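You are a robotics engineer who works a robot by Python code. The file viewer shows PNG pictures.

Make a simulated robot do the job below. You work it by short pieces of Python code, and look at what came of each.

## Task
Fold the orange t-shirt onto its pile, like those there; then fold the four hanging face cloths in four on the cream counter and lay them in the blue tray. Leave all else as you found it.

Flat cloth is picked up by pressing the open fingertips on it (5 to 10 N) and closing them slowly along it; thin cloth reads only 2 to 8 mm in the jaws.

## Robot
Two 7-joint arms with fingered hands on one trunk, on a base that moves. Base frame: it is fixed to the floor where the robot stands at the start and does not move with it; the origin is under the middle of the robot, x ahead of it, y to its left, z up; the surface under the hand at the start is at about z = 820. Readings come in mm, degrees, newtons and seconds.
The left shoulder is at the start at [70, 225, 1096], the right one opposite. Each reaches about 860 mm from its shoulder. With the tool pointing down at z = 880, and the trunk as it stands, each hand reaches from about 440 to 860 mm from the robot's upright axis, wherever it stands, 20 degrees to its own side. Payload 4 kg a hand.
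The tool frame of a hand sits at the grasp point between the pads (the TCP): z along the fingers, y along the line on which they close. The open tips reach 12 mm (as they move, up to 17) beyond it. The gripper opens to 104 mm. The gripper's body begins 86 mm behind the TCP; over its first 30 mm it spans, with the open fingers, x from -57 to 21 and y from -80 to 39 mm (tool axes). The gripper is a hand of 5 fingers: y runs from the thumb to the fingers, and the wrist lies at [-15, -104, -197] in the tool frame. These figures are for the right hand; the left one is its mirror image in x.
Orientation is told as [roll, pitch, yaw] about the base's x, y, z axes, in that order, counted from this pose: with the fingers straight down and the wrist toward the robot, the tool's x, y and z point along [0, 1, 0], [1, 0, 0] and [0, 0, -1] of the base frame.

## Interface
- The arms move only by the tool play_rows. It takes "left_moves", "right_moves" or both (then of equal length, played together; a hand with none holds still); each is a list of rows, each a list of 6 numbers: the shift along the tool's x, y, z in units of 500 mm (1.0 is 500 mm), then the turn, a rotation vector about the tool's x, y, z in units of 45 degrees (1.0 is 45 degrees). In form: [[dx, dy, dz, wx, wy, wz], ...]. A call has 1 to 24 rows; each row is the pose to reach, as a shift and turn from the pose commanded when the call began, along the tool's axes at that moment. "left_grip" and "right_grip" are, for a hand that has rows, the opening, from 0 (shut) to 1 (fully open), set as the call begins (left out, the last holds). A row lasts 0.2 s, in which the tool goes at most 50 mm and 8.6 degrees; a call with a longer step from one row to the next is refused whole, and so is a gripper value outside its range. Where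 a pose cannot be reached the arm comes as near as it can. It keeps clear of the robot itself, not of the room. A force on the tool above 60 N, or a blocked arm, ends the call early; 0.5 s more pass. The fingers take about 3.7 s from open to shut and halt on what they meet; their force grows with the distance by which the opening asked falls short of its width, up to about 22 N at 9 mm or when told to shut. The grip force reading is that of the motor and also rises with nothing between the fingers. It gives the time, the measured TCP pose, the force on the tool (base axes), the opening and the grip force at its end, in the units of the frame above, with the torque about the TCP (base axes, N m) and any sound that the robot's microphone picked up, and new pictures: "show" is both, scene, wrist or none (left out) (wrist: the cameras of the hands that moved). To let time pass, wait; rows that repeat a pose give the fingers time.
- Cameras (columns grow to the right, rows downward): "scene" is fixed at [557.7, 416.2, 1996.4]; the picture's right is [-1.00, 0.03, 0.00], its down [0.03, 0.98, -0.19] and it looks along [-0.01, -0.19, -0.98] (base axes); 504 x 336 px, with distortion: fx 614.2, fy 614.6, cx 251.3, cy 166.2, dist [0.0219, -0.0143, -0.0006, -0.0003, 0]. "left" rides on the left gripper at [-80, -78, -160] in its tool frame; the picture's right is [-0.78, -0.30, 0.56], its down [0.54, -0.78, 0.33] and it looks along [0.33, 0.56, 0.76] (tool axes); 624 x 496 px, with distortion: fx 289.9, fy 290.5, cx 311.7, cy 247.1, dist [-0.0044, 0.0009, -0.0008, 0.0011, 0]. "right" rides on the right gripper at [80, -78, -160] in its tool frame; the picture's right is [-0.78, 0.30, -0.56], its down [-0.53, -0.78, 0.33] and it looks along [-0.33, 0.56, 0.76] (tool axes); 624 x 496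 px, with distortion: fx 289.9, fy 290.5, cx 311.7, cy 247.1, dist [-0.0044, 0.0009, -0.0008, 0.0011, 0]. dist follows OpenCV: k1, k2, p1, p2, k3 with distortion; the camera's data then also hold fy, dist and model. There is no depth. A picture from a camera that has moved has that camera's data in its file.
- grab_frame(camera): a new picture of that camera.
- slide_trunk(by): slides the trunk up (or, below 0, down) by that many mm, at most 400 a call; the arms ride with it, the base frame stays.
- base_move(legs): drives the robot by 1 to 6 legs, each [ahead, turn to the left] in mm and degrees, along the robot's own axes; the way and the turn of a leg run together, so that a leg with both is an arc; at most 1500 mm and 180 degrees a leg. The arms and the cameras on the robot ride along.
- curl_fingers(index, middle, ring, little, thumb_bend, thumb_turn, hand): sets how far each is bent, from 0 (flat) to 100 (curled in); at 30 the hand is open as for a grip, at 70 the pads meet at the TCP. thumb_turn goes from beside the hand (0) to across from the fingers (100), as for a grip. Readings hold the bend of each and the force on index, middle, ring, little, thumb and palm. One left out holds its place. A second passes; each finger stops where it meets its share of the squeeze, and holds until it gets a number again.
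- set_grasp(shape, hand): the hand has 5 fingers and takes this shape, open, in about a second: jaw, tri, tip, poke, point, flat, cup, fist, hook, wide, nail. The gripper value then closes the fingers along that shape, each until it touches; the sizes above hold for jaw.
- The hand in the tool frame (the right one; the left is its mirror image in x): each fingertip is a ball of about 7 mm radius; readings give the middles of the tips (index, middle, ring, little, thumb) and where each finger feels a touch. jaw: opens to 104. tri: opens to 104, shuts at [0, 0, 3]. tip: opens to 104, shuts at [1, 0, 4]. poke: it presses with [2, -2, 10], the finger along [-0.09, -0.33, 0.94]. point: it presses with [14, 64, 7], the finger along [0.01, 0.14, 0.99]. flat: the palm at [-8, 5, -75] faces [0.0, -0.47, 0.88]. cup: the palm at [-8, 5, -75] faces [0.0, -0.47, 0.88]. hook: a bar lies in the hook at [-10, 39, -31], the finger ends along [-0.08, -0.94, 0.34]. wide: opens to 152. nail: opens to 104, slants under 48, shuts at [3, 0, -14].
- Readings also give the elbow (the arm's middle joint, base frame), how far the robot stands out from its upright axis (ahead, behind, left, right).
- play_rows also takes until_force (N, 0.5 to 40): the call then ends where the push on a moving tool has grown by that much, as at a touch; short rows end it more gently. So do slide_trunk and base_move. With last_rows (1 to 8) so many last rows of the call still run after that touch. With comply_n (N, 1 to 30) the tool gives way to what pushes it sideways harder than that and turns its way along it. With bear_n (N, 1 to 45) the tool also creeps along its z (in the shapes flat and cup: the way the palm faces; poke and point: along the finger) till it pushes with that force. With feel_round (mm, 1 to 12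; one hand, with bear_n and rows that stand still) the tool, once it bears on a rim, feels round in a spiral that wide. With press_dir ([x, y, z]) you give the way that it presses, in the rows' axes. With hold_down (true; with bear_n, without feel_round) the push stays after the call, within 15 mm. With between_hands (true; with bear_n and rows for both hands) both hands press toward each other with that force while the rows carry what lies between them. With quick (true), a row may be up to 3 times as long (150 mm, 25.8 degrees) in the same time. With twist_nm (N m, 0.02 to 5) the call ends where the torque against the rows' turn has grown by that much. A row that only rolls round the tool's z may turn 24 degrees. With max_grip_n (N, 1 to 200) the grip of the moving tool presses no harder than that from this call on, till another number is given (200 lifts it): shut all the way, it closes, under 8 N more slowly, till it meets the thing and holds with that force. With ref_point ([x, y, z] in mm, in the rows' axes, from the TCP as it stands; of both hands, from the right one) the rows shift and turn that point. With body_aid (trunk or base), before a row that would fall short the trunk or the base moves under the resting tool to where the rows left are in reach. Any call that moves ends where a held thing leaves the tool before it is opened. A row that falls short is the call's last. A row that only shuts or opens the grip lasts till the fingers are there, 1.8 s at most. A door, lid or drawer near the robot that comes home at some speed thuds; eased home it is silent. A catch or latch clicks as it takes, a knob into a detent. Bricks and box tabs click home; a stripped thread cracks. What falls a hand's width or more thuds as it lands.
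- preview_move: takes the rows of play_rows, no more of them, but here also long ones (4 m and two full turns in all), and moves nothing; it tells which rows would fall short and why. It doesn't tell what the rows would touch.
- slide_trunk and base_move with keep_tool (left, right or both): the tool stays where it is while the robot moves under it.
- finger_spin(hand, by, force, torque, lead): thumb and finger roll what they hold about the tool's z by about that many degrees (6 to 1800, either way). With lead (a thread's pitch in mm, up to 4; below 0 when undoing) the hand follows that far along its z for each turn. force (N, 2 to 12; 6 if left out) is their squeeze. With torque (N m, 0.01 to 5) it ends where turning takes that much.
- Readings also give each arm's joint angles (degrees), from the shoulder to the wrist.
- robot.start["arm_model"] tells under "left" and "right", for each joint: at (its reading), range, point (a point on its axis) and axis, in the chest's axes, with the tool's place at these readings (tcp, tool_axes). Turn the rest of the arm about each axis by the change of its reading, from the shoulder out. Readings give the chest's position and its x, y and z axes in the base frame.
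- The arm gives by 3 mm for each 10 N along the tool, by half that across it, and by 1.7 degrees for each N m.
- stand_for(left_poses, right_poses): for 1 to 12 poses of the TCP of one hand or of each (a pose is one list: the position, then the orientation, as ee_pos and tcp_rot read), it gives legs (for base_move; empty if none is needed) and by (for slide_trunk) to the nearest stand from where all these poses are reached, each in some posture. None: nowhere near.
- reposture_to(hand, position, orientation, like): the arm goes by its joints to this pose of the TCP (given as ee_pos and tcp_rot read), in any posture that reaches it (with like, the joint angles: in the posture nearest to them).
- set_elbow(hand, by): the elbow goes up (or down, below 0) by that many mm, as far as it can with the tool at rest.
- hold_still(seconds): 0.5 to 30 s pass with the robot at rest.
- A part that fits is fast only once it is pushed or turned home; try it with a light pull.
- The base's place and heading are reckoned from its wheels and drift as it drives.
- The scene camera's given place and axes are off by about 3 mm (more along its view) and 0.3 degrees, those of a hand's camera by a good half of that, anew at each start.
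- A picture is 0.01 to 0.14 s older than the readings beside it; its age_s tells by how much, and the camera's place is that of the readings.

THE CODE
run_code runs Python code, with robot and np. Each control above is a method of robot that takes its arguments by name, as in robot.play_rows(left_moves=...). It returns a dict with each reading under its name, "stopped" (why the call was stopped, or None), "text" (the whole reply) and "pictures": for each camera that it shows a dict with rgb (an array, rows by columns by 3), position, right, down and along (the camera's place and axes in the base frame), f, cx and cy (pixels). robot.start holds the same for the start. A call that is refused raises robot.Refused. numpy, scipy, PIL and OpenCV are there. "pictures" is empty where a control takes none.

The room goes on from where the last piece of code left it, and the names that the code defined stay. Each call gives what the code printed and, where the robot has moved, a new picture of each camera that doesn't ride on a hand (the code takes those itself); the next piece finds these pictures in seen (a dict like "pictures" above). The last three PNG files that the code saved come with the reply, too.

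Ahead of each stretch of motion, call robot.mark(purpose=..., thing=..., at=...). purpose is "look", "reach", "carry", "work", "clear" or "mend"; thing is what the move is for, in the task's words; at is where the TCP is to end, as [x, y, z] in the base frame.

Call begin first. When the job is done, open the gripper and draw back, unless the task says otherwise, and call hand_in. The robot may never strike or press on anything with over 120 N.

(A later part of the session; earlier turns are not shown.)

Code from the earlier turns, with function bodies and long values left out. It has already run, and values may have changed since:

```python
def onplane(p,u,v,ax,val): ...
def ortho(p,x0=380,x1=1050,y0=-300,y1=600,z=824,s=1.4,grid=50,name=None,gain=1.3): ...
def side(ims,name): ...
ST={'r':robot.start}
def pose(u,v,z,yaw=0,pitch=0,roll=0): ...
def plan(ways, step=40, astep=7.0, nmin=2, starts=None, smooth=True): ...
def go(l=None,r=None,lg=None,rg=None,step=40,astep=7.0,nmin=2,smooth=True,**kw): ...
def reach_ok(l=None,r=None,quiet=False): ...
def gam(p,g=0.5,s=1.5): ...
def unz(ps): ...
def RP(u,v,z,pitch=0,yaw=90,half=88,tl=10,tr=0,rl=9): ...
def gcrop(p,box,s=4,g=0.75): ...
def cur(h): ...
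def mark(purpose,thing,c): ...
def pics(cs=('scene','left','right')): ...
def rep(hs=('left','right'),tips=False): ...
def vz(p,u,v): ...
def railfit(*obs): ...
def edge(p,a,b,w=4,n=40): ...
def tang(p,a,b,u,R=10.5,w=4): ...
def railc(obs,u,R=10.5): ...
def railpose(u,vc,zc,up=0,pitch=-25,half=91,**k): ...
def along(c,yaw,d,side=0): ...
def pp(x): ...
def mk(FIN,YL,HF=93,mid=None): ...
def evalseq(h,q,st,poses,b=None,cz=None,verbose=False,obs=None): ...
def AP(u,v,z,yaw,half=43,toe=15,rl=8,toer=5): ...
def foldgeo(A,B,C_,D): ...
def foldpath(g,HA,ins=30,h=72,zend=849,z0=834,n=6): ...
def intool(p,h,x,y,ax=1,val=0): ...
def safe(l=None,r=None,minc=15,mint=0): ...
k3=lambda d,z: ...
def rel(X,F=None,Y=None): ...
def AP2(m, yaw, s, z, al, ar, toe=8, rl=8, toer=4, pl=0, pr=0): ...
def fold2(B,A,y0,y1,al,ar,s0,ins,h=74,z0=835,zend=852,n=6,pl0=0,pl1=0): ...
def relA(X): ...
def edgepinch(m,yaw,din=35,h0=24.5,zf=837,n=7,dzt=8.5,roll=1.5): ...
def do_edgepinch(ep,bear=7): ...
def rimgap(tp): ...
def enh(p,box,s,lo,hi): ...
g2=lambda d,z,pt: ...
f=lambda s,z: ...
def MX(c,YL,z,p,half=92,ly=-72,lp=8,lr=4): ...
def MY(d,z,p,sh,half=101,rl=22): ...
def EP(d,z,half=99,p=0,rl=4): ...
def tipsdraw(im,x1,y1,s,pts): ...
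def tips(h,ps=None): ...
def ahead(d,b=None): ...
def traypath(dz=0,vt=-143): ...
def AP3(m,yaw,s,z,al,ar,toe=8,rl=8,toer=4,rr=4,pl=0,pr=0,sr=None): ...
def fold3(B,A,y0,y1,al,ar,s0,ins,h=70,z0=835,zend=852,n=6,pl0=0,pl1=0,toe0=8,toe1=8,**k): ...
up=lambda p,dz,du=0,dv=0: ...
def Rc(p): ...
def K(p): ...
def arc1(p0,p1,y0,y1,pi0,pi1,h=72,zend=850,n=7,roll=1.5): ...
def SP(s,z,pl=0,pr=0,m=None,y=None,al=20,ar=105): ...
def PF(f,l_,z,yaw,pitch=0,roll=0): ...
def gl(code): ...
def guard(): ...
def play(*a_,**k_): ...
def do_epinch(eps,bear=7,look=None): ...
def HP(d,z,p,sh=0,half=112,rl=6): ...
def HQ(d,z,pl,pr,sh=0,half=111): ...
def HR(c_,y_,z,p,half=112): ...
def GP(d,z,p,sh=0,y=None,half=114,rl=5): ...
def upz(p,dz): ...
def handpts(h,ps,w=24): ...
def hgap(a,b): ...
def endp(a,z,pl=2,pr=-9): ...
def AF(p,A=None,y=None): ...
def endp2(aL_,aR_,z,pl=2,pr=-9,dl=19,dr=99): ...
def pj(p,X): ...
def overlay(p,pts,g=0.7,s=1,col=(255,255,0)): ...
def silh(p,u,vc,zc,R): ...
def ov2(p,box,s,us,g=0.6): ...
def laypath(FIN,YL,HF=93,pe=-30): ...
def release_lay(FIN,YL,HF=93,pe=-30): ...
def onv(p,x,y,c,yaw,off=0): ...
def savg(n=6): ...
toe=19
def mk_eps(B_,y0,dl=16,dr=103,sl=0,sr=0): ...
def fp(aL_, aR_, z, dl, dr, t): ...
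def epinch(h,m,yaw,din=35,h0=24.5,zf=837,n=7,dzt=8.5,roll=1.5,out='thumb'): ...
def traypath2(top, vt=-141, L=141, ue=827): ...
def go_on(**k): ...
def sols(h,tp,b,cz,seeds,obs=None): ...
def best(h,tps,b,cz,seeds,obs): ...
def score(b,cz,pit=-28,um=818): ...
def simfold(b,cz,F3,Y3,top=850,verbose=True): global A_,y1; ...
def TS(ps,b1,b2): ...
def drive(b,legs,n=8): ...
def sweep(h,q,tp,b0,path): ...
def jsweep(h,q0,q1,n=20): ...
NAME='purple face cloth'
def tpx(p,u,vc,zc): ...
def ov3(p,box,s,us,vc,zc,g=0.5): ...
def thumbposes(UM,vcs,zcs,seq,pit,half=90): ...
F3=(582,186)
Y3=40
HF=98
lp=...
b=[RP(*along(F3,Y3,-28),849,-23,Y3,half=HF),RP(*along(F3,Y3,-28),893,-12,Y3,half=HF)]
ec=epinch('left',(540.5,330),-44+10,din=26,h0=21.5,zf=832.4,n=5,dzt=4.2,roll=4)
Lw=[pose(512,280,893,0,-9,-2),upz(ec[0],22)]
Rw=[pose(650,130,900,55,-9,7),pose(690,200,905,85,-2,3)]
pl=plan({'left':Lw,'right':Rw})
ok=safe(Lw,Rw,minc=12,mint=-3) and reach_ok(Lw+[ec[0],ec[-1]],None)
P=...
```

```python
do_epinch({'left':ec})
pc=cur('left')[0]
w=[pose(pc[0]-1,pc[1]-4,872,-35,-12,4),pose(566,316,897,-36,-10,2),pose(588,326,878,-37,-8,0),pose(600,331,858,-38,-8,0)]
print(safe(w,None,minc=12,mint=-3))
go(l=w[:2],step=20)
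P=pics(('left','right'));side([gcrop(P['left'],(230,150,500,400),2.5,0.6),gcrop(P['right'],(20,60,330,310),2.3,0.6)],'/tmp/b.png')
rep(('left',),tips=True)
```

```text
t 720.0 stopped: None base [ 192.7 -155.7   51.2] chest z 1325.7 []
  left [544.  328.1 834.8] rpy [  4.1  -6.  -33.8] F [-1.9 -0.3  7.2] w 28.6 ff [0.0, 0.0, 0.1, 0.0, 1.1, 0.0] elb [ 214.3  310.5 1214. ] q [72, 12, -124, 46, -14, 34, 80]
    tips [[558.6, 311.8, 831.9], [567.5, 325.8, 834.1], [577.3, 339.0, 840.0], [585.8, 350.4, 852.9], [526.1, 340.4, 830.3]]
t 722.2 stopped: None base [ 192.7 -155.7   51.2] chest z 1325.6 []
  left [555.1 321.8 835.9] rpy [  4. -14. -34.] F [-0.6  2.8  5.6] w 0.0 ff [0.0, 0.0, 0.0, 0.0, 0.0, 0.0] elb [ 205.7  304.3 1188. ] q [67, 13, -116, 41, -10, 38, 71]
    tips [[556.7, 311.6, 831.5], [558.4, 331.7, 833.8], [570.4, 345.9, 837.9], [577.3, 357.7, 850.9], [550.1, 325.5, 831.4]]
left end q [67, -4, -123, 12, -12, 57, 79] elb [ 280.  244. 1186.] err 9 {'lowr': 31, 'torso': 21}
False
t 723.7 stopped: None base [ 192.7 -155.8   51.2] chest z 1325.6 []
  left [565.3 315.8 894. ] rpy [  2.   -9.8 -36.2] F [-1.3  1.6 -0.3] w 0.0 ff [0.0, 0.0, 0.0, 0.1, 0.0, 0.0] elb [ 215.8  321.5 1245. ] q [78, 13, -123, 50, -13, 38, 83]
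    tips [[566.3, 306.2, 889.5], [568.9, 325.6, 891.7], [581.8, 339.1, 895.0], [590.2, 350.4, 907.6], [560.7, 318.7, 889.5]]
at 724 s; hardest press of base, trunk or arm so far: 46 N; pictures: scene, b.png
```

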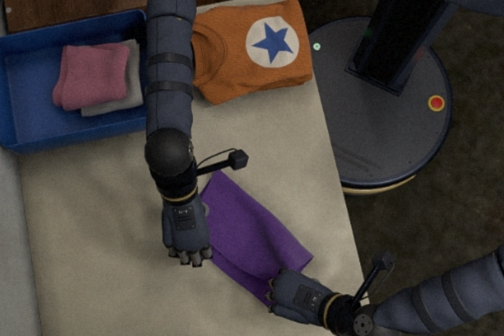

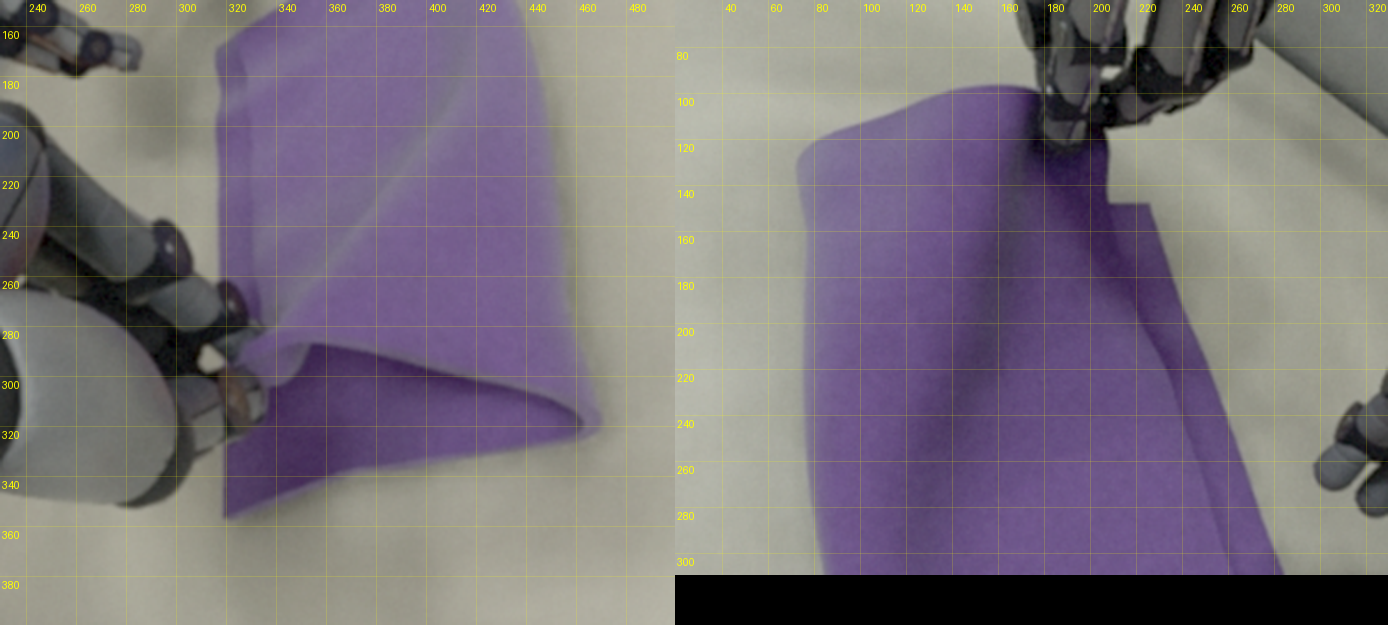

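```python
w=[pose(588,325,880,-35,-8,7),pose(601,330,856,-35,-8,11)]
ok=safe(w,None,minc=12,mint=-3);print(ok)
if ok:
    go(l=w,step=16)
    rep(('left',),tips=True)
    P=pics();side([ortho(P['left'],450,680,200,400,z=826,s=3,grid=20,gain=1.8),ortho(P['right'],450,680,200,400,z=826,s=3,grid=20,gain=1.8)],'/tmp/a.png')
    ortho(savg(),450,780,50,390,z=826,s=2.4,grid=20,gain=1.6,name='/tmp/b.png')
```

```text
left end q [71, 6, -121, 39, -14, 32, 77] elb [ 241.  291. 1210.] err 1 {}
True
t 725.2 stopped: None base [ 192.7 -155.7   51.2] chest z 1325.7 []
  left [601.1 329.3 856.1] rpy [ 10.8  -8.1 -35.1] F [-1.9  0.8 -0.5] w 0.0 ff [0.0, 0.0, 0.0, 0.0, 0.0, 0.1] elb [ 240.9  292.2 1210. ] q [71, 6, -121, 40, -15, 32, 77]
    tips [[602.8, 320.5, 850.4], [604.4, 339.5, 855.5], [616.3, 352.9, 861.5], [623.5, 362.6, 876.0], [596.6, 332.6, 851.7]]
at 725 s; hardest press of base, trunk or arm so far: 46 N; pictures: scene, a.png, b.png
```

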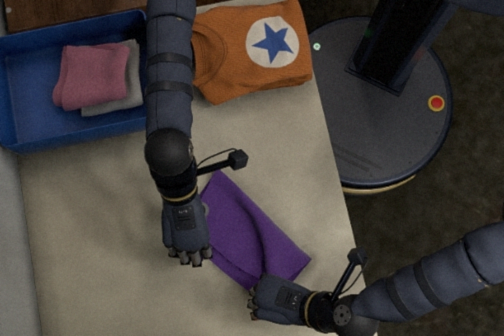

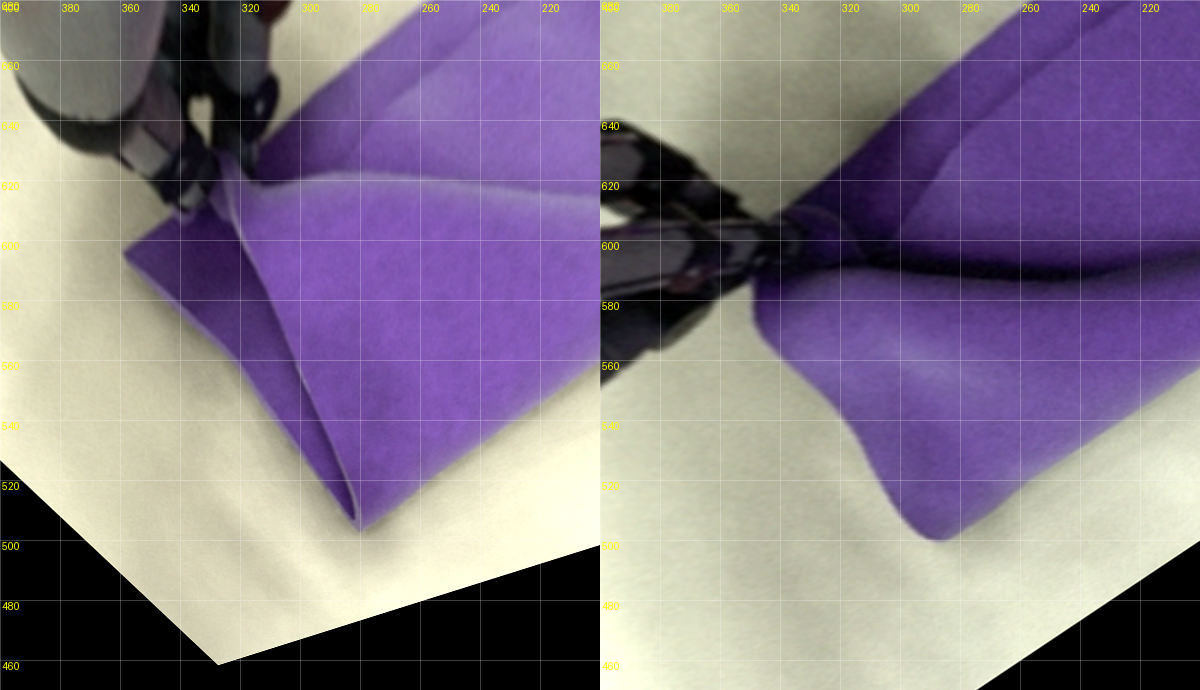

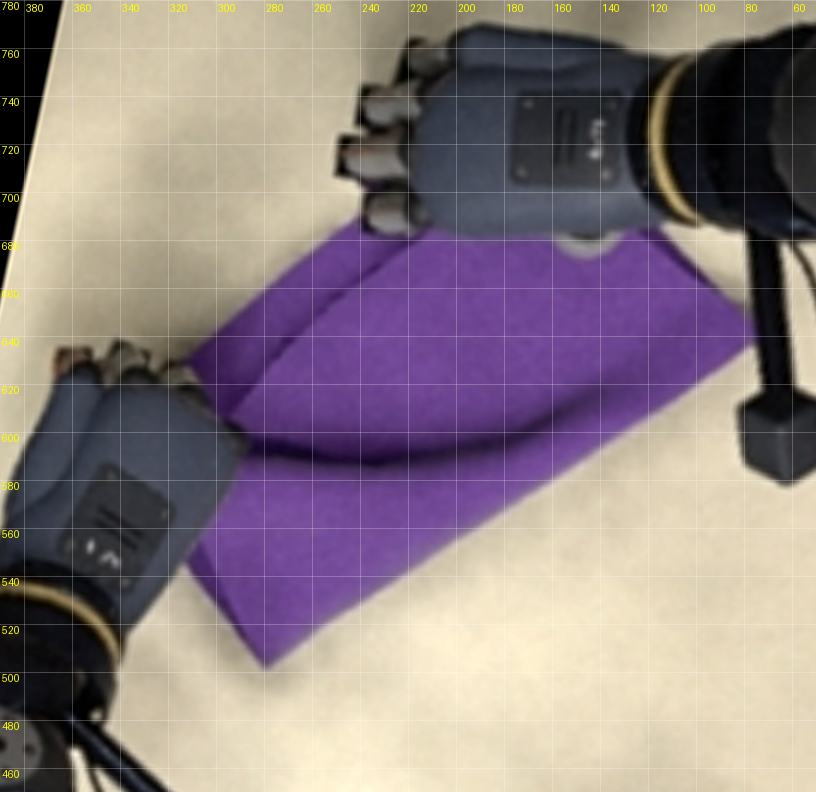

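```python
P=pics()
er=epinch('right',(715.5,154.5),134-10,din=27,h0=22.5,zf=832.8,n=5,dzt=1.4,roll=-3)
Rw=[pose(712,175,885,108,-2,0),upz(er[0],20)]
ok=safe(None,Rw,minc=12,mint=-3) and reach_ok(None,Rw+[er[0],er[-1]]);print(ok)
if ok:
    mark('mend',NAME,er[0])
    go(r=Rw,rg=0.29)
    rep(('right',),tips=True)
    P=pics()
    side([tipsdraw(ortho(P[c],630,790,80,240,z=826,s=4,grid=20,gain=1.9),790,240,4,tips('right',er[0])) for c in ('left','right')],'/tmp/a.png')
    side([gam(P['left'],0.6,1),gam(P['right'],0.6,1)],'/tmp/c.png')
```

```text
right end q [35, 33, -41, 68, 80, -61, -67] elb [ 654. -211. 1103.] err 0 {'fan': 32}
True
t 727.1 stopped: None base [ 192.7 -155.7   51.2] chest z 1325.6 []
  right [713.2 158.2 855.8] rpy [ -3.1  -1.9 123.9] F [-0.7  2.5  0.1] w 29.9 ff [0.1, 0.1, 0.0, 0.0, 0.0, 0.1] elb [ 652.5 -211.5 1101. ] q [35, 33, -40, 68, 80, -61, -67]
    tips [[695.5, 173.1, 852.9], [710.7, 182.5, 852.6], [723.5, 193.0, 858.4], [733.2, 201.7, 870.8], [725.6, 138.7, 852.3]]
at 727 s; hardest press of base, trunk or arm so far: 46 N; pictures: scene, a.png, c.png
```

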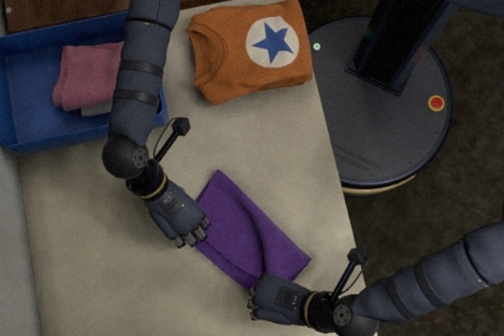

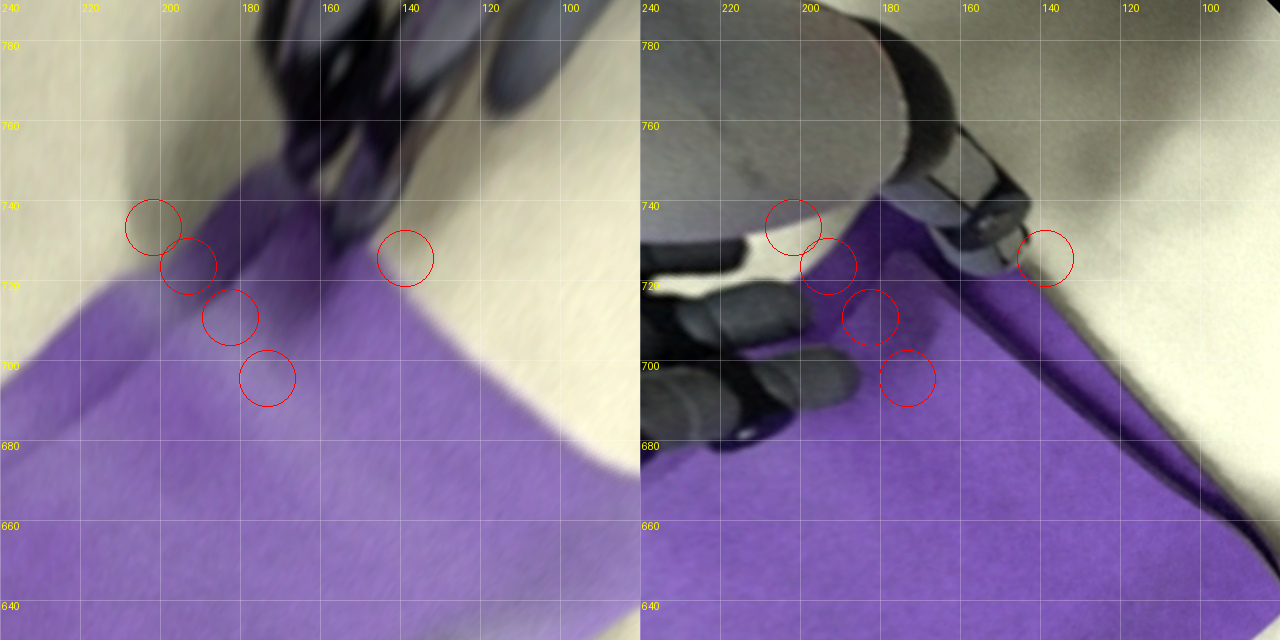

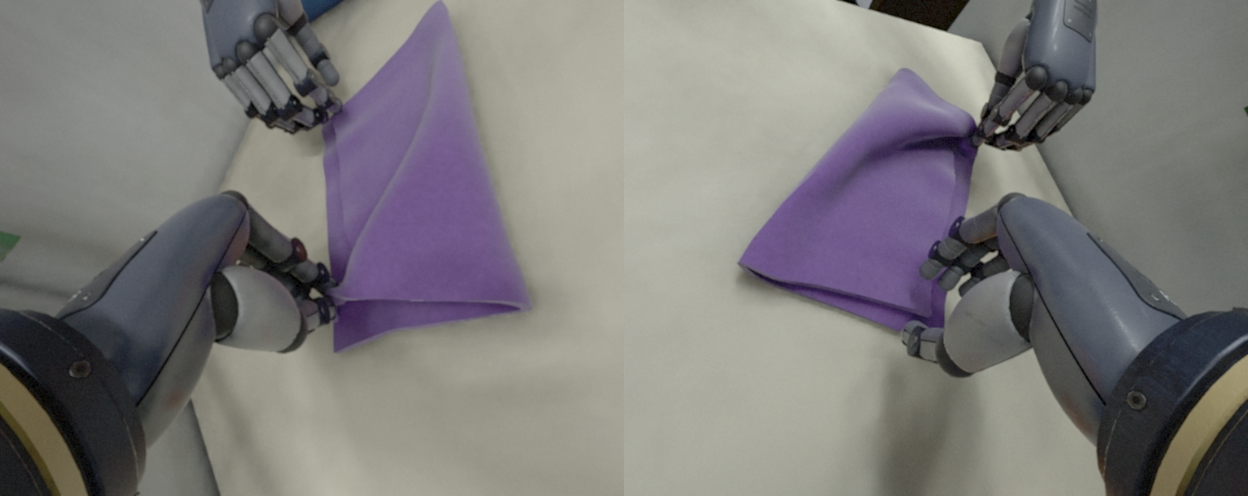

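```python
do_epinch({'right':er},bear=6)
pr_=cur('right')[0]
go(r=pose(pr_[0]-4,pr_[1]-1,866,124,-6,0),step=16)
rep(('right',),tips=True)
P=pics(('left','right'));side([gcrop(P['left'],(260,0,500,240),2.7,0.6),gcrop(P['right'],(100,190,380,430),2.5,0.6)],'/tmp/b.png')
```

```text
t 729.1 stopped: None base [ 192.7 -155.7   51.2] chest z 1325.7 []
  right [713.2 158.8 835.3] rpy [ -3.2  -2.1 123.7] F [0.6 1.9 5.1] w 30.6 ff [0.1, 0.1, 0.1, 0.1, 0.0, 0.0] elb [ 646.8 -205.1 1095. ] q [34, 31, -40, 64, 80, -60, -71]
    tips [[695.6, 173.8, 832.5], [710.8, 183.1, 832.2], [723.6, 193.6, 838.0], [733.4, 202.2, 850.4], [725.5, 139.3, 831.7]]
t 731.2 stopped: None base [ 192.7 -155.7   51.2] chest z 1325.7 []
  right [705.1 170.3 836.5] rpy [ -3.2  -4.4 124.4] F [0.  1.2 7.2] w 0.0 ff [0.1, 0.0, 0.0, 0.0, 0.0, 0.0] elb [ 642.3 -197.9 1093. ] q [34, 29, -39, 62, 82, -59, -73]
    tips [[694.9, 171.4, 831.4], [710.7, 181.2, 834.0], [727.5, 186.1, 837.3], [738.4, 193.9, 850.8], [710.5, 162.2, 832.9]]
t 732.4 stopped: None base [ 192.7 -155.7   51.2] chest z 1325.6 []
  right [701.8 167.4 862.7] rpy [  0.4  -6.  124. ] F [-0.1  2.6 -1.8] w 0.0 ff [0.1, 0.0, 0.1, 0.1, 0.0, 0.0] elb [ 649.7 -201.7 1099. ] q [35, 31, -38, 65, 84, -64, -70]
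    tips [[691.7, 167.6, 858.4], [708.1, 178.5, 858.6], [724.2, 183.2, 861.8], [736.0, 191.1, 874.4], [707.5, 160.5, 860.1]]
at 732 s; hardest press of base, trunk or arm so far: 46 N; pictures: scene, b.png
```

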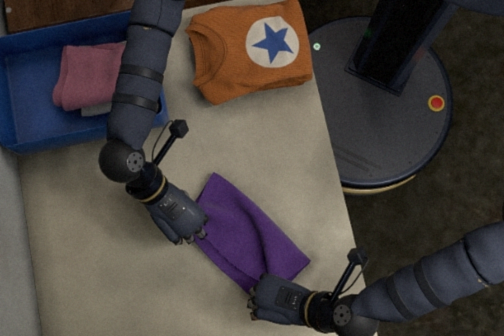

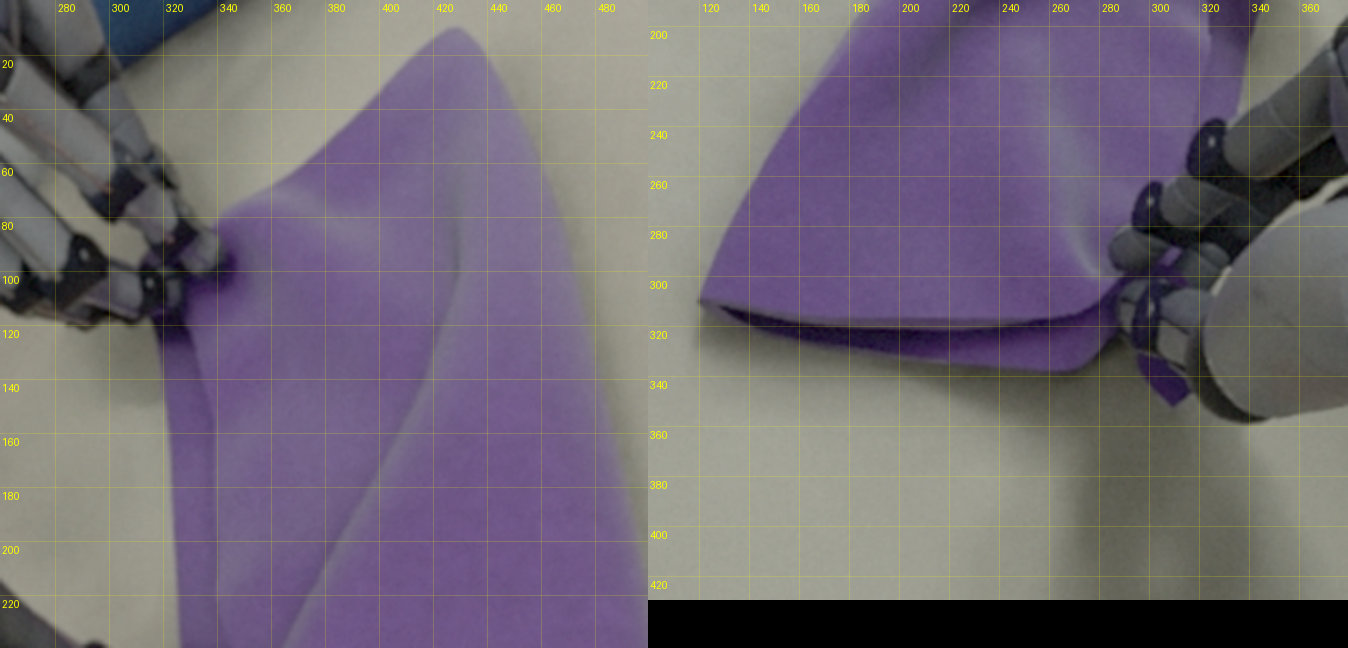

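```python
go(r=pose(pr_[0]+3,pr_[1]-4,845,124,-5,-1),step=14)
go(r=pose(pr_[0]+3,pr_[1]-4,845,124,-5,-1),rg=0.16,nmin=3)
rep(('right',),tips=True)
P=pics(('left','right'));side([gcrop(P['left'],(260,0,500,240),2.7,0.6),gcrop(P['right'],(200,240,380,400),4,0.5)],'/tmp/b.png')
```

```text
t 734.5 stopped: None base [ 192.7 -155.7   51.2] chest z 1325.6 []
  right [708.6 166.9 844.6] rpy [ -1.1  -5.1 123.9] F [-1.3  1.7 -0.1] w 17.3 ff [0.0, 0.0, 0.1, 0.1, 0.0, 0.0] elb [ 645.4 -197.6 1095. ] q [35, 30, -38, 62, 83, -62, -73]
    tips [[694.3, 177.6, 842.1], [709.0, 187.1, 842.8], [721.9, 194.8, 846.7], [734.1, 203.8, 859.0], [717.7, 153.2, 841.2]]
at 735 s; hardest press of base, trunk or arm so far: 46 N; pictures: scene, b.png
```

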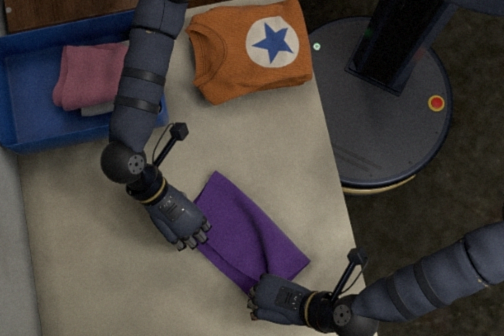

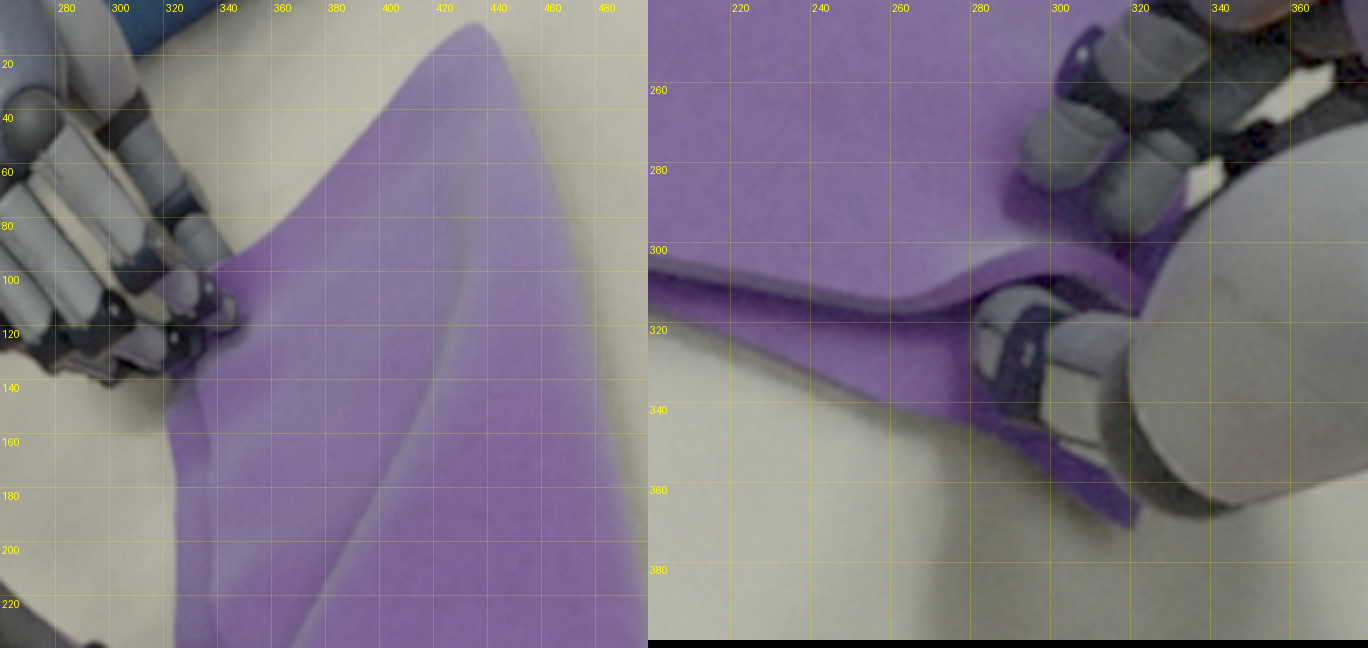

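```python
go(r=pose(pr_[0]+1,pr_[1]-1,841,124,-5,-1),rg=0.0,nmin=6)
rep(('right',),tips=True)
Hm=(672.5,264.5);yh=39.3
def cp(d,z,hl=103,hr=103,dl=0,dr=0): return pose(*along(Hm,yh,d+dl,hl),z,-38,-8,8),pose(*along(Hm,yh,d+dr,-hr),z,122,-6,0)
print(AF(cur('left')[0],Hm,yh),AF(cur('right')[0],Hm,yh))
w1=cp(-48,882,100,101)
go(*w1,step=18)
rep()
P=pics(('left','right'));side([gam(P['left'],0.6,1),gam(P['right'],0.6,1)],'/tmp/c.png')
```

```text
t 737.1 stopped: None base [ 192.7 -155.7   51.2] chest z 1325.7 []
  right [706.4 168.7 841.3] rpy [ -1.1  -5.1 123.9] F [ 1.2  0.4 -0.3] w 0.0 ff [0.0, 0.0, 0.0, 0.0, 0.0, 0.0] elb [ 643.7 -196.2 1094. ] q [35, 29, -38, 61, 83, -62, -73]
    tips [[700.4, 168.2, 837.8], [714.3, 177.1, 837.1], [730.0, 182.9, 841.0], [741.3, 192.4, 854.7], [710.2, 162.3, 836.7]]
(np.float64(-14.3), np.float64(95.3)) (np.float64(-34.5), np.float64(-95.6))
t 738.3 stopped: None base [ 192.7 -155.7   51.2] chest z 1325.6 []
  left [572.4 311.7 881.9] rpy [  8.2  -7.9 -37.8] F [ 1.4  2.  -0.4] w 0.0 ff [0.1, 0.1, 0.0, 0.0, 0.0, 0.0] elb [ 215.8  321.5 1244. ] q [78, 13, -124, 55, -16, 30, 81]
  right [699.2 155.2 882.4] rpy [  0.   -5.8 122.1] F [ 0.2  1.8 -1.5] w 0.0 ff [0.1, 0.1, 0.1, 0.0, 0.0, 0.0] elb [ 653.6 -225.1 1101. ] q [33, 34, -37, 73, 82, -63, -63]
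at 738 s; hardest press of base, trunk or arm so far: 46 N; pictures: scene, c.png
```

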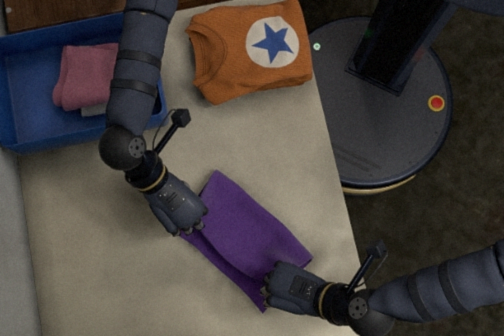

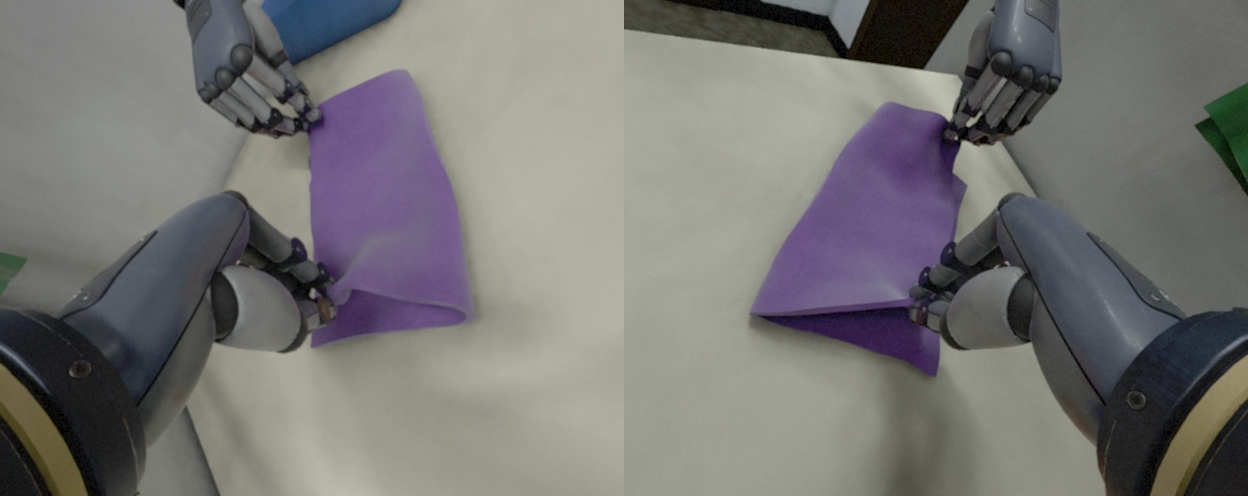

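```python
P=pics()
side([ortho(savg(),450,780,50,390,z=826,s=2,grid=20,gain=1.6),ortho(P['left'],450,780,50,390,z=825,s=2,grid=20,gain=1.8)],'/tmp/a.png')
Lc=onplane(P['left'],312,348,2,823);Rc_=onplane(P['right'],313,377,2,823)
Bf=onplane(P['left'],472,320,2,830);Af=onplane(P['right'],127,313,2,826)
print(Lc,Rc_,Bf,Af,np.linalg.norm((Lc-Bf)[:2]),np.linalg.norm((Rc_-Af)[:2]))
```

```text
[614.6 358.8 823. ] [759.3 167.6 823. ] [501.2 281.1 830. ] [644.7  76.1 826. ] 137.57687696582607 146.6846844208478
at 738 s; hardest press of base, trunk or arm so far: 46 N; pictures: a.png
```

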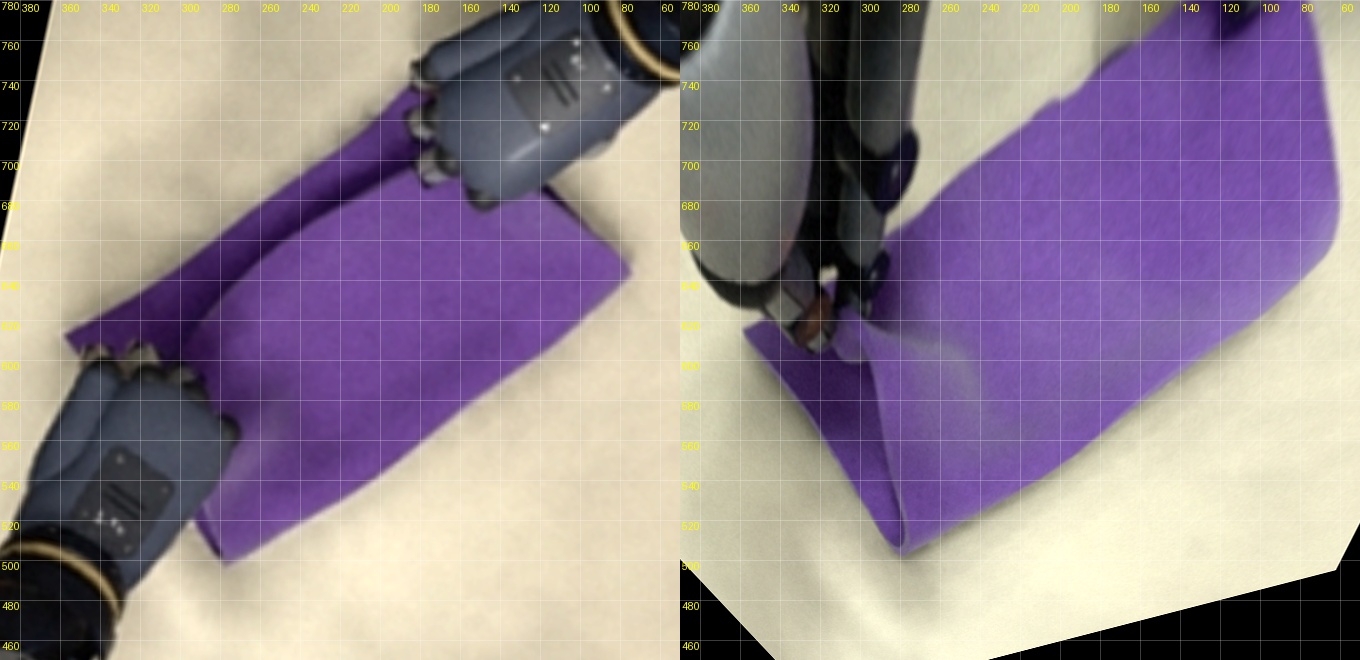

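```python
Hm=(686,263);yh=37.2
print(AF(cur('left')[0],Hm,yh),AF(cur('right')[0],Hm,yh))
def cp2(dl,dr,z,hl=102,hr=103): return pose(*along(Hm,yh,dl,hl),z,-38,-8,10),pose(*along(Hm,yh,dr,-hr),z,121,-6,0)
w=[cp2(-48,-36,874),cp2(-33,-20,853)]
ok=safe(*unz(w),minc=12,mint=-3);print(ok)
if ok:
    go(*unz(w),step=14)
    rep()
    P=pics()
    side([ortho(savg(),450,780,50,390,z=826,s=2,grid=20,gain=1.6)],'/tmp/a.png')
    side([gcrop(P['left'],(260,40,560,380),2.1,0.6),gcrop(P['right'],(90,60,390,400),2.1,0.6)],'/tmp/c.png')
```

```text
(np.float64(-61.1), np.float64(107.5)) (np.float64(-54.7), np.float64(-93.8))
left end q [70, 5, -120, 36, -15, 36, 75] elb [ 245.  286. 1204.] err 0 {}
right end q [37, 29, -36, 57, 85, -63, -74] elb [ 650. -189. 1102.] err 0 {'fan': 34}
True
t 739.8 stopped: None base [ 192.7 -155.7   51.2] chest z 1325.7 []
  left [597.5 324.1 852.9] rpy [  9.9  -8.  -38.1] F [ 0.1  1.5 -0.9] w 0.0 ff [0.0, 0.0, 0.1, 0.1, 0.0, 0.0] elb [ 244.9  287.2 1205. ] q [70, 5, -120, 37, -15, 36, 75]
  right [731.9 170.  852.6] rpy [ -0.2  -6.2 121.4] F [-0.1  1.8  0.1] w 0.0 ff [0.1, 0.0, 0.1, 0.1, 0.1, 0.0] elb [ 649.6 -188.3 1102. ] q [37, 29, -36, 57, 84, -63, -74]
at 740 s; hardest press of base, trunk or arm so far: 46 N; pictures: scene, a.png, c.png
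```

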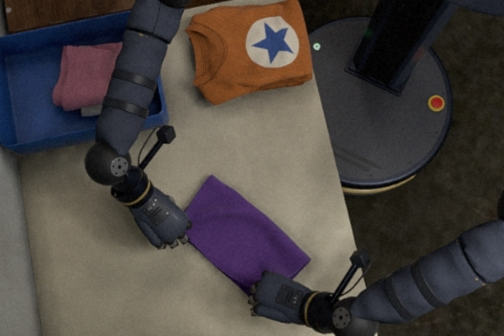

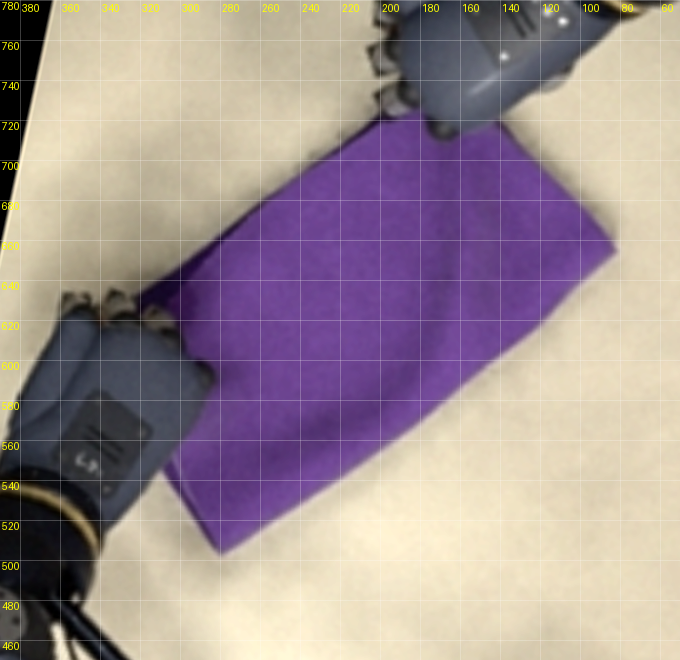

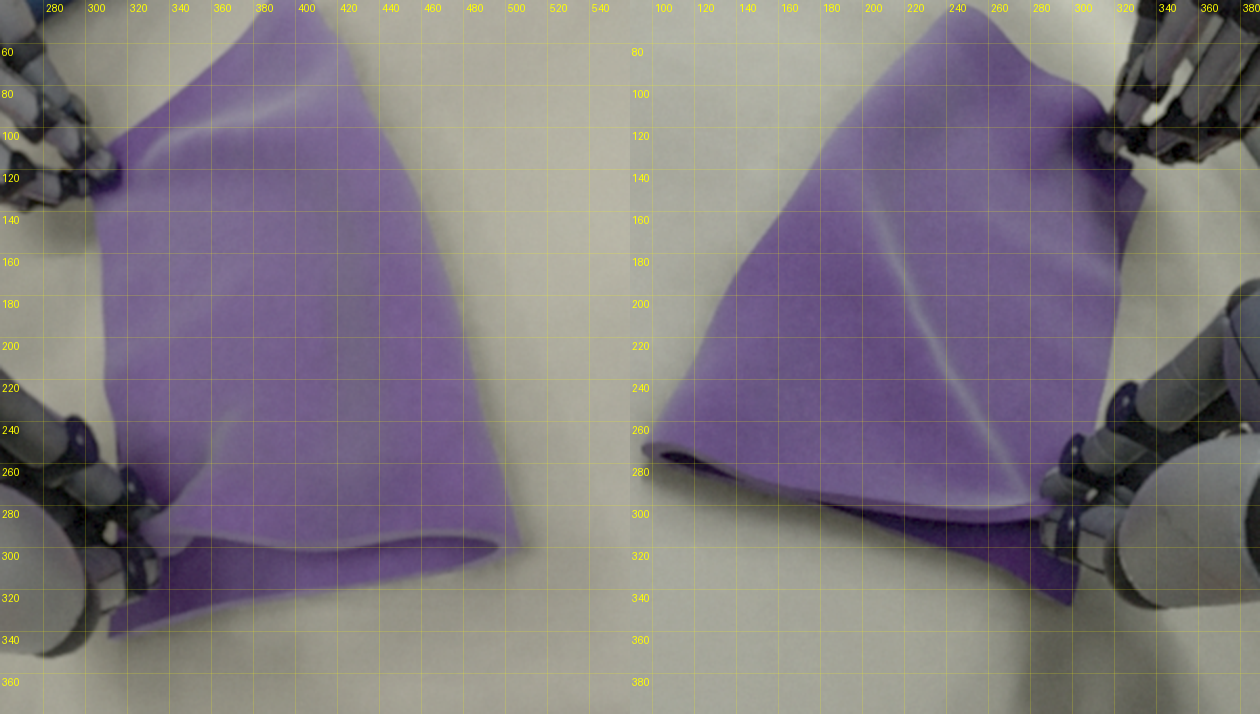

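```python
print(onplane(P['left'],311,343,2,823),onplane(P['right'],299,347,2,823))
go(*cp2(-27,-18,845,104,103),step=12)
mark('clear',NAME,cp2(-30,-24,885,116,112)[0])
go(*cp2(-26,-18,845,107,105),lg=0.24,rg=0.24,nmin=5)
w=[cp2(-25,-18,847,120,115),cp2(-28,-20,862,124,118),cp2(-36,-24,888,120,112)]
print(safe(*unz(w),minc=12,mint=-3))
go_on(l=[x[0] for x in w],r=[x[1] for x in w],step=18)
rep()
P=pics()
side([ortho(savg(),450,780,50,390,z=826,s=2,grid=20,gain=1.6),ortho(P['left'],450,780,50,390,z=826,s=2,grid=20,gain=1.8)],'/tmp/a.png')
side([gam(P['left'],0.6,1),gam(P['right'],0.6,1)],'/tmp/c.png')
```

```text
[617.6 359.6 823. ] [758.3 166.5 823. ]
left end q [76, 11, -121, 47, -16, 34, 79] elb [ 224.  313. 1237.] err 0 {}
right end q [37, 33, -35, 65, 84, -66, -68] elb [ 660. -208. 1110.] err 0 {}
True
t 743.9 stopped: None base [ 192.7 -155.7   51.2] chest z 1325.6 []
  left [584.5 337.1 888.5] rpy [ 10.   -7.9 -38. ] F [-0.3  0.9  0.3] w 24.8 ff [0.0, 0.1, 0.0, 0.0, 0.1, 0.1] elb [ 223.4  314.6 1238. ] q [76, 11, -121, 47, -16, 34, 79]
  right [733.8 159.5 888.2] rpy [ -0.2  -6.1 120.9] F [-0.   1.1 -0.6] w 25.8 ff [0.0, 0.0, 0.1, 0.0, 0.1, 0.1] elb [ 659.  -209.9 1108. ] q [36, 33, -35, 66, 84, -65, -68]
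at 744 s; hardest press of base, trunk or arm so far: 46 N; pictures: scene, a.png, c.png
```

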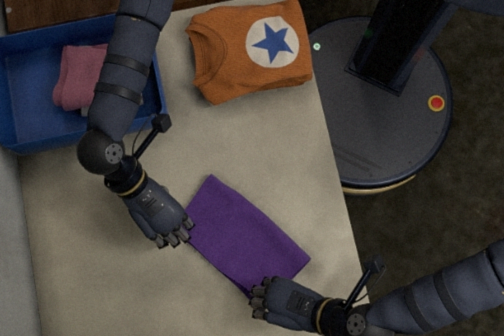

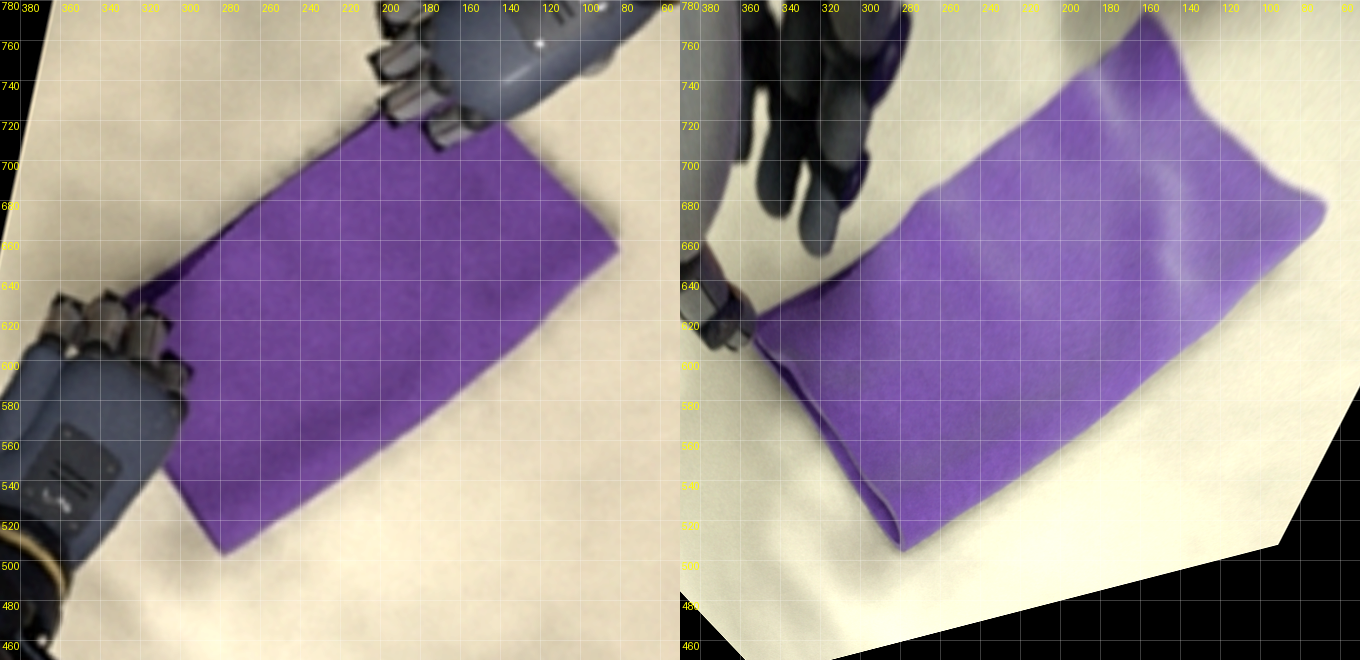

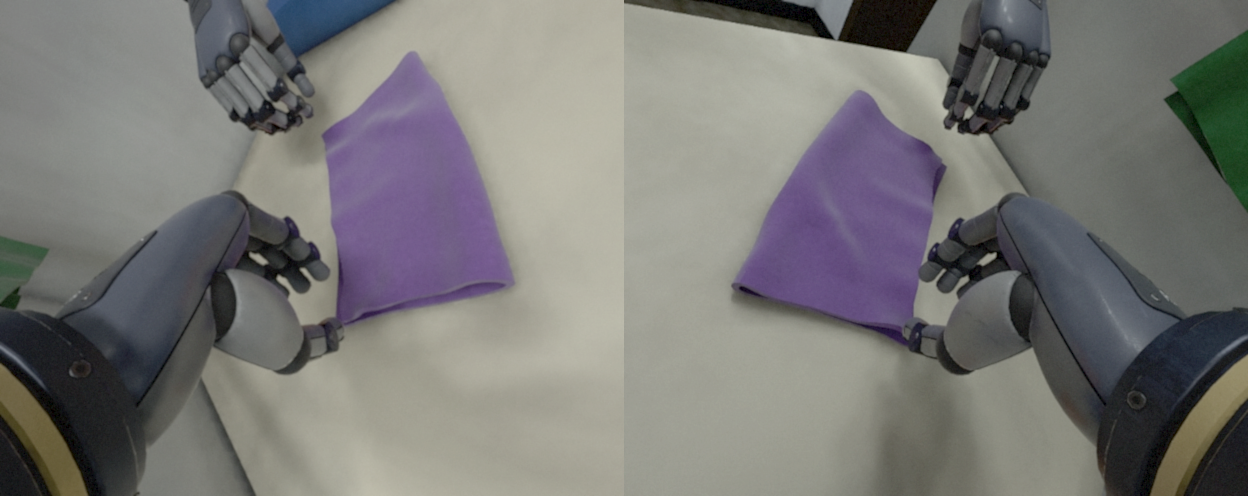

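```python
B_=(504,280);y0=35;A_=(655,81);y1=39
def mk_eps(B_,y0,dl=16,dr=103,sl=0,sr=0):
    eL=epinch('left',along(B_,y0,dl,sl),y0-90+toe,din=35,h0=24.5,zf=832.8,n=6,dzt=5.6,roll=4.5)
    eR=epinch('right',along(B_,y0,dr,sr),y0-94,din=38,h0=27.5,zf=832.8,n=6,dzt=5.0,roll=2,out='fingers')
    return eL,eR
eL,eR=mk_eps(B_,y0,17,107,0,0)
Lw=[pose(555,310,890,-37,-7,7),pose(530,290,880,-36,-6,5),upz(eL[0],20)]
Rw=[pose(700,215,895,121,-2,1),pose(635,295,890,121,3,2),upz(eR[0],20)]
pl=plan({'left':Lw,'right':Rw});print([round(hgap(a,b)) for a,b in zip(pl['left'],pl['right'])])
ok=safe(Lw,Rw,minc=10,mint=-3) and reach_ok(Lw+[eL[0],eL[-1]],Rw+[eR[0],eR[-1]]);print(ok)
if ok:
    mark('reach',NAME,eL[0])
    go(Lw,Rw,lg=0.33,rg=0.39)
    rep(tips=True)
    P=pics()
    side([tipsdraw(ortho(P[c],460,680,210,410,z=825,s=3,grid=20,gain=1.9),680,410,3,tips('left',eL[0])+tips('right',eR[0])) for c in ('left','right')],'/tmp/a.png')
```

```text
[84, 52, 28, 14, 13, 10, 3]
left end q [77, 17, -126, 65, -18, 24, 84] elb [ 190.  332. 1242.] err 0 {}
right end q [55, -1, -49, 30, 67, -58, -57] elb [ 570.  -15. 1146.] err 0 {'torso': 22}
right hand would fall short: row 5 (row 5: joint 4 at its end (1 is at the shoulder); short by 4.0 mm and 3.0 degrees; the last pose is in reach with the trunk moved by -50.0 mm; with body_aid the robot looks for a place from which the rows are in reach)
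False
at 744 s; hardest press of base, trunk or arm so far: 46 N; pictures: scene
```

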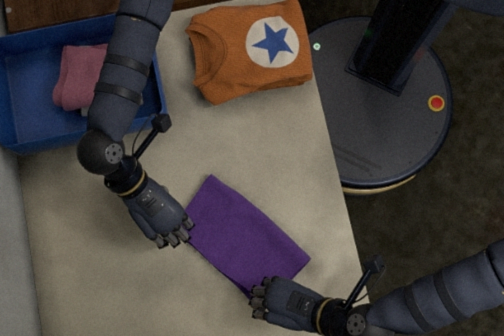

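```python
def mk_eps(B_,y0,dl=16,dr=103,sl=0,sr=0,rr=-1.5):
    eL=epinch('left',along(B_,y0,dl,sl),y0-90+toe,din=35,h0=24.5,zf=832.8,n=6,dzt=5.6,roll=5.5)
    eR=epinch('right',along(B_,y0,dr,sr),y0-96,din=38,h0=27.5,zf=832.8,n=6,dzt=4.6,roll=rr,out='fingers')
    return eL,eR
eL,eR=mk_eps(B_,y0,16,108,0,0)
Lw[-1]=upz(eL[0],20);Rw[-1]=upz(eR[0],20)
print([round(hgap(a,b)) for a,b in zip(eL,eR)])
ok=safe(Lw,Rw,minc=10,mint=-3) and reach_ok(Lw+[eL[0],eL[-1]],Rw+[eR[0],eR[-1]]);print(ok)
if ok:
    mark('reach',NAME,eL[0])
    go(Lw,Rw,lg=0.33,rg=0.39)
    rep(tips=True)
    P=pics()
    side([tipsdraw(ortho(P[c],460,680,210,410,z=825,s=3,grid=20,gain=1.9),680,410,3,tips('left',eL[0])+tips('right',eR[0])) for c in ('left','right')],'/tmp/a.png')
```

```text
[1, 1, 0, 0, -1, 0, 1, 1, 1, 1]
left end q [77, 18, -126, 66, -18, 22, 83] elb [ 188.  333. 1242.] err 0 {}
right end q [52, 2, -51, 39, 63, -55, -50] elb [ 578.  -33. 1131.] err 0 {'torso': 26}
True
t 745.9 stopped: None base [ 192.7 -155.7   51.2] chest z 1326.2 []
  left [526.  282.7 852.7] rpy [  5.5  -6.9 -35.8] F [-1.6  1.4  1.6] w 32.6 ff [0.0, 0.1, 0.0, 0.0, 0.1, 0.0] elb [ 186.9  334.2 1241. ] q [77, 18, -126, 66, -18, 22, 83]
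    tips [[542.7, 263.5, 850.9], [551.7, 277.6, 851.8], [562.1, 290.9, 858.3], [570.3, 301.3, 872.1], [505.7, 297.3, 847.0]]
  right [597.1 332.9 854.5] rpy [ -1.4   4.7 118.9] F [ 0.7  1.3 -0.1] w 39.4 ff [0.0, 0.1, 0.0, 0.0, 0.1, 0.0] elb [ 578.1  -33.6 1131. ] q [52, 2, -51, 39, 63, -55, -50]
    tips [[579.2, 352.5, 848.0], [593.2, 361.4, 848.1], [607.2, 369.7, 851.2], [618.5, 379.7, 865.9], [610.4, 308.5, 854.6]]
at 746 s; hardest press of base, trunk or arm so far: 46 N; pictures: scene, a.png
```

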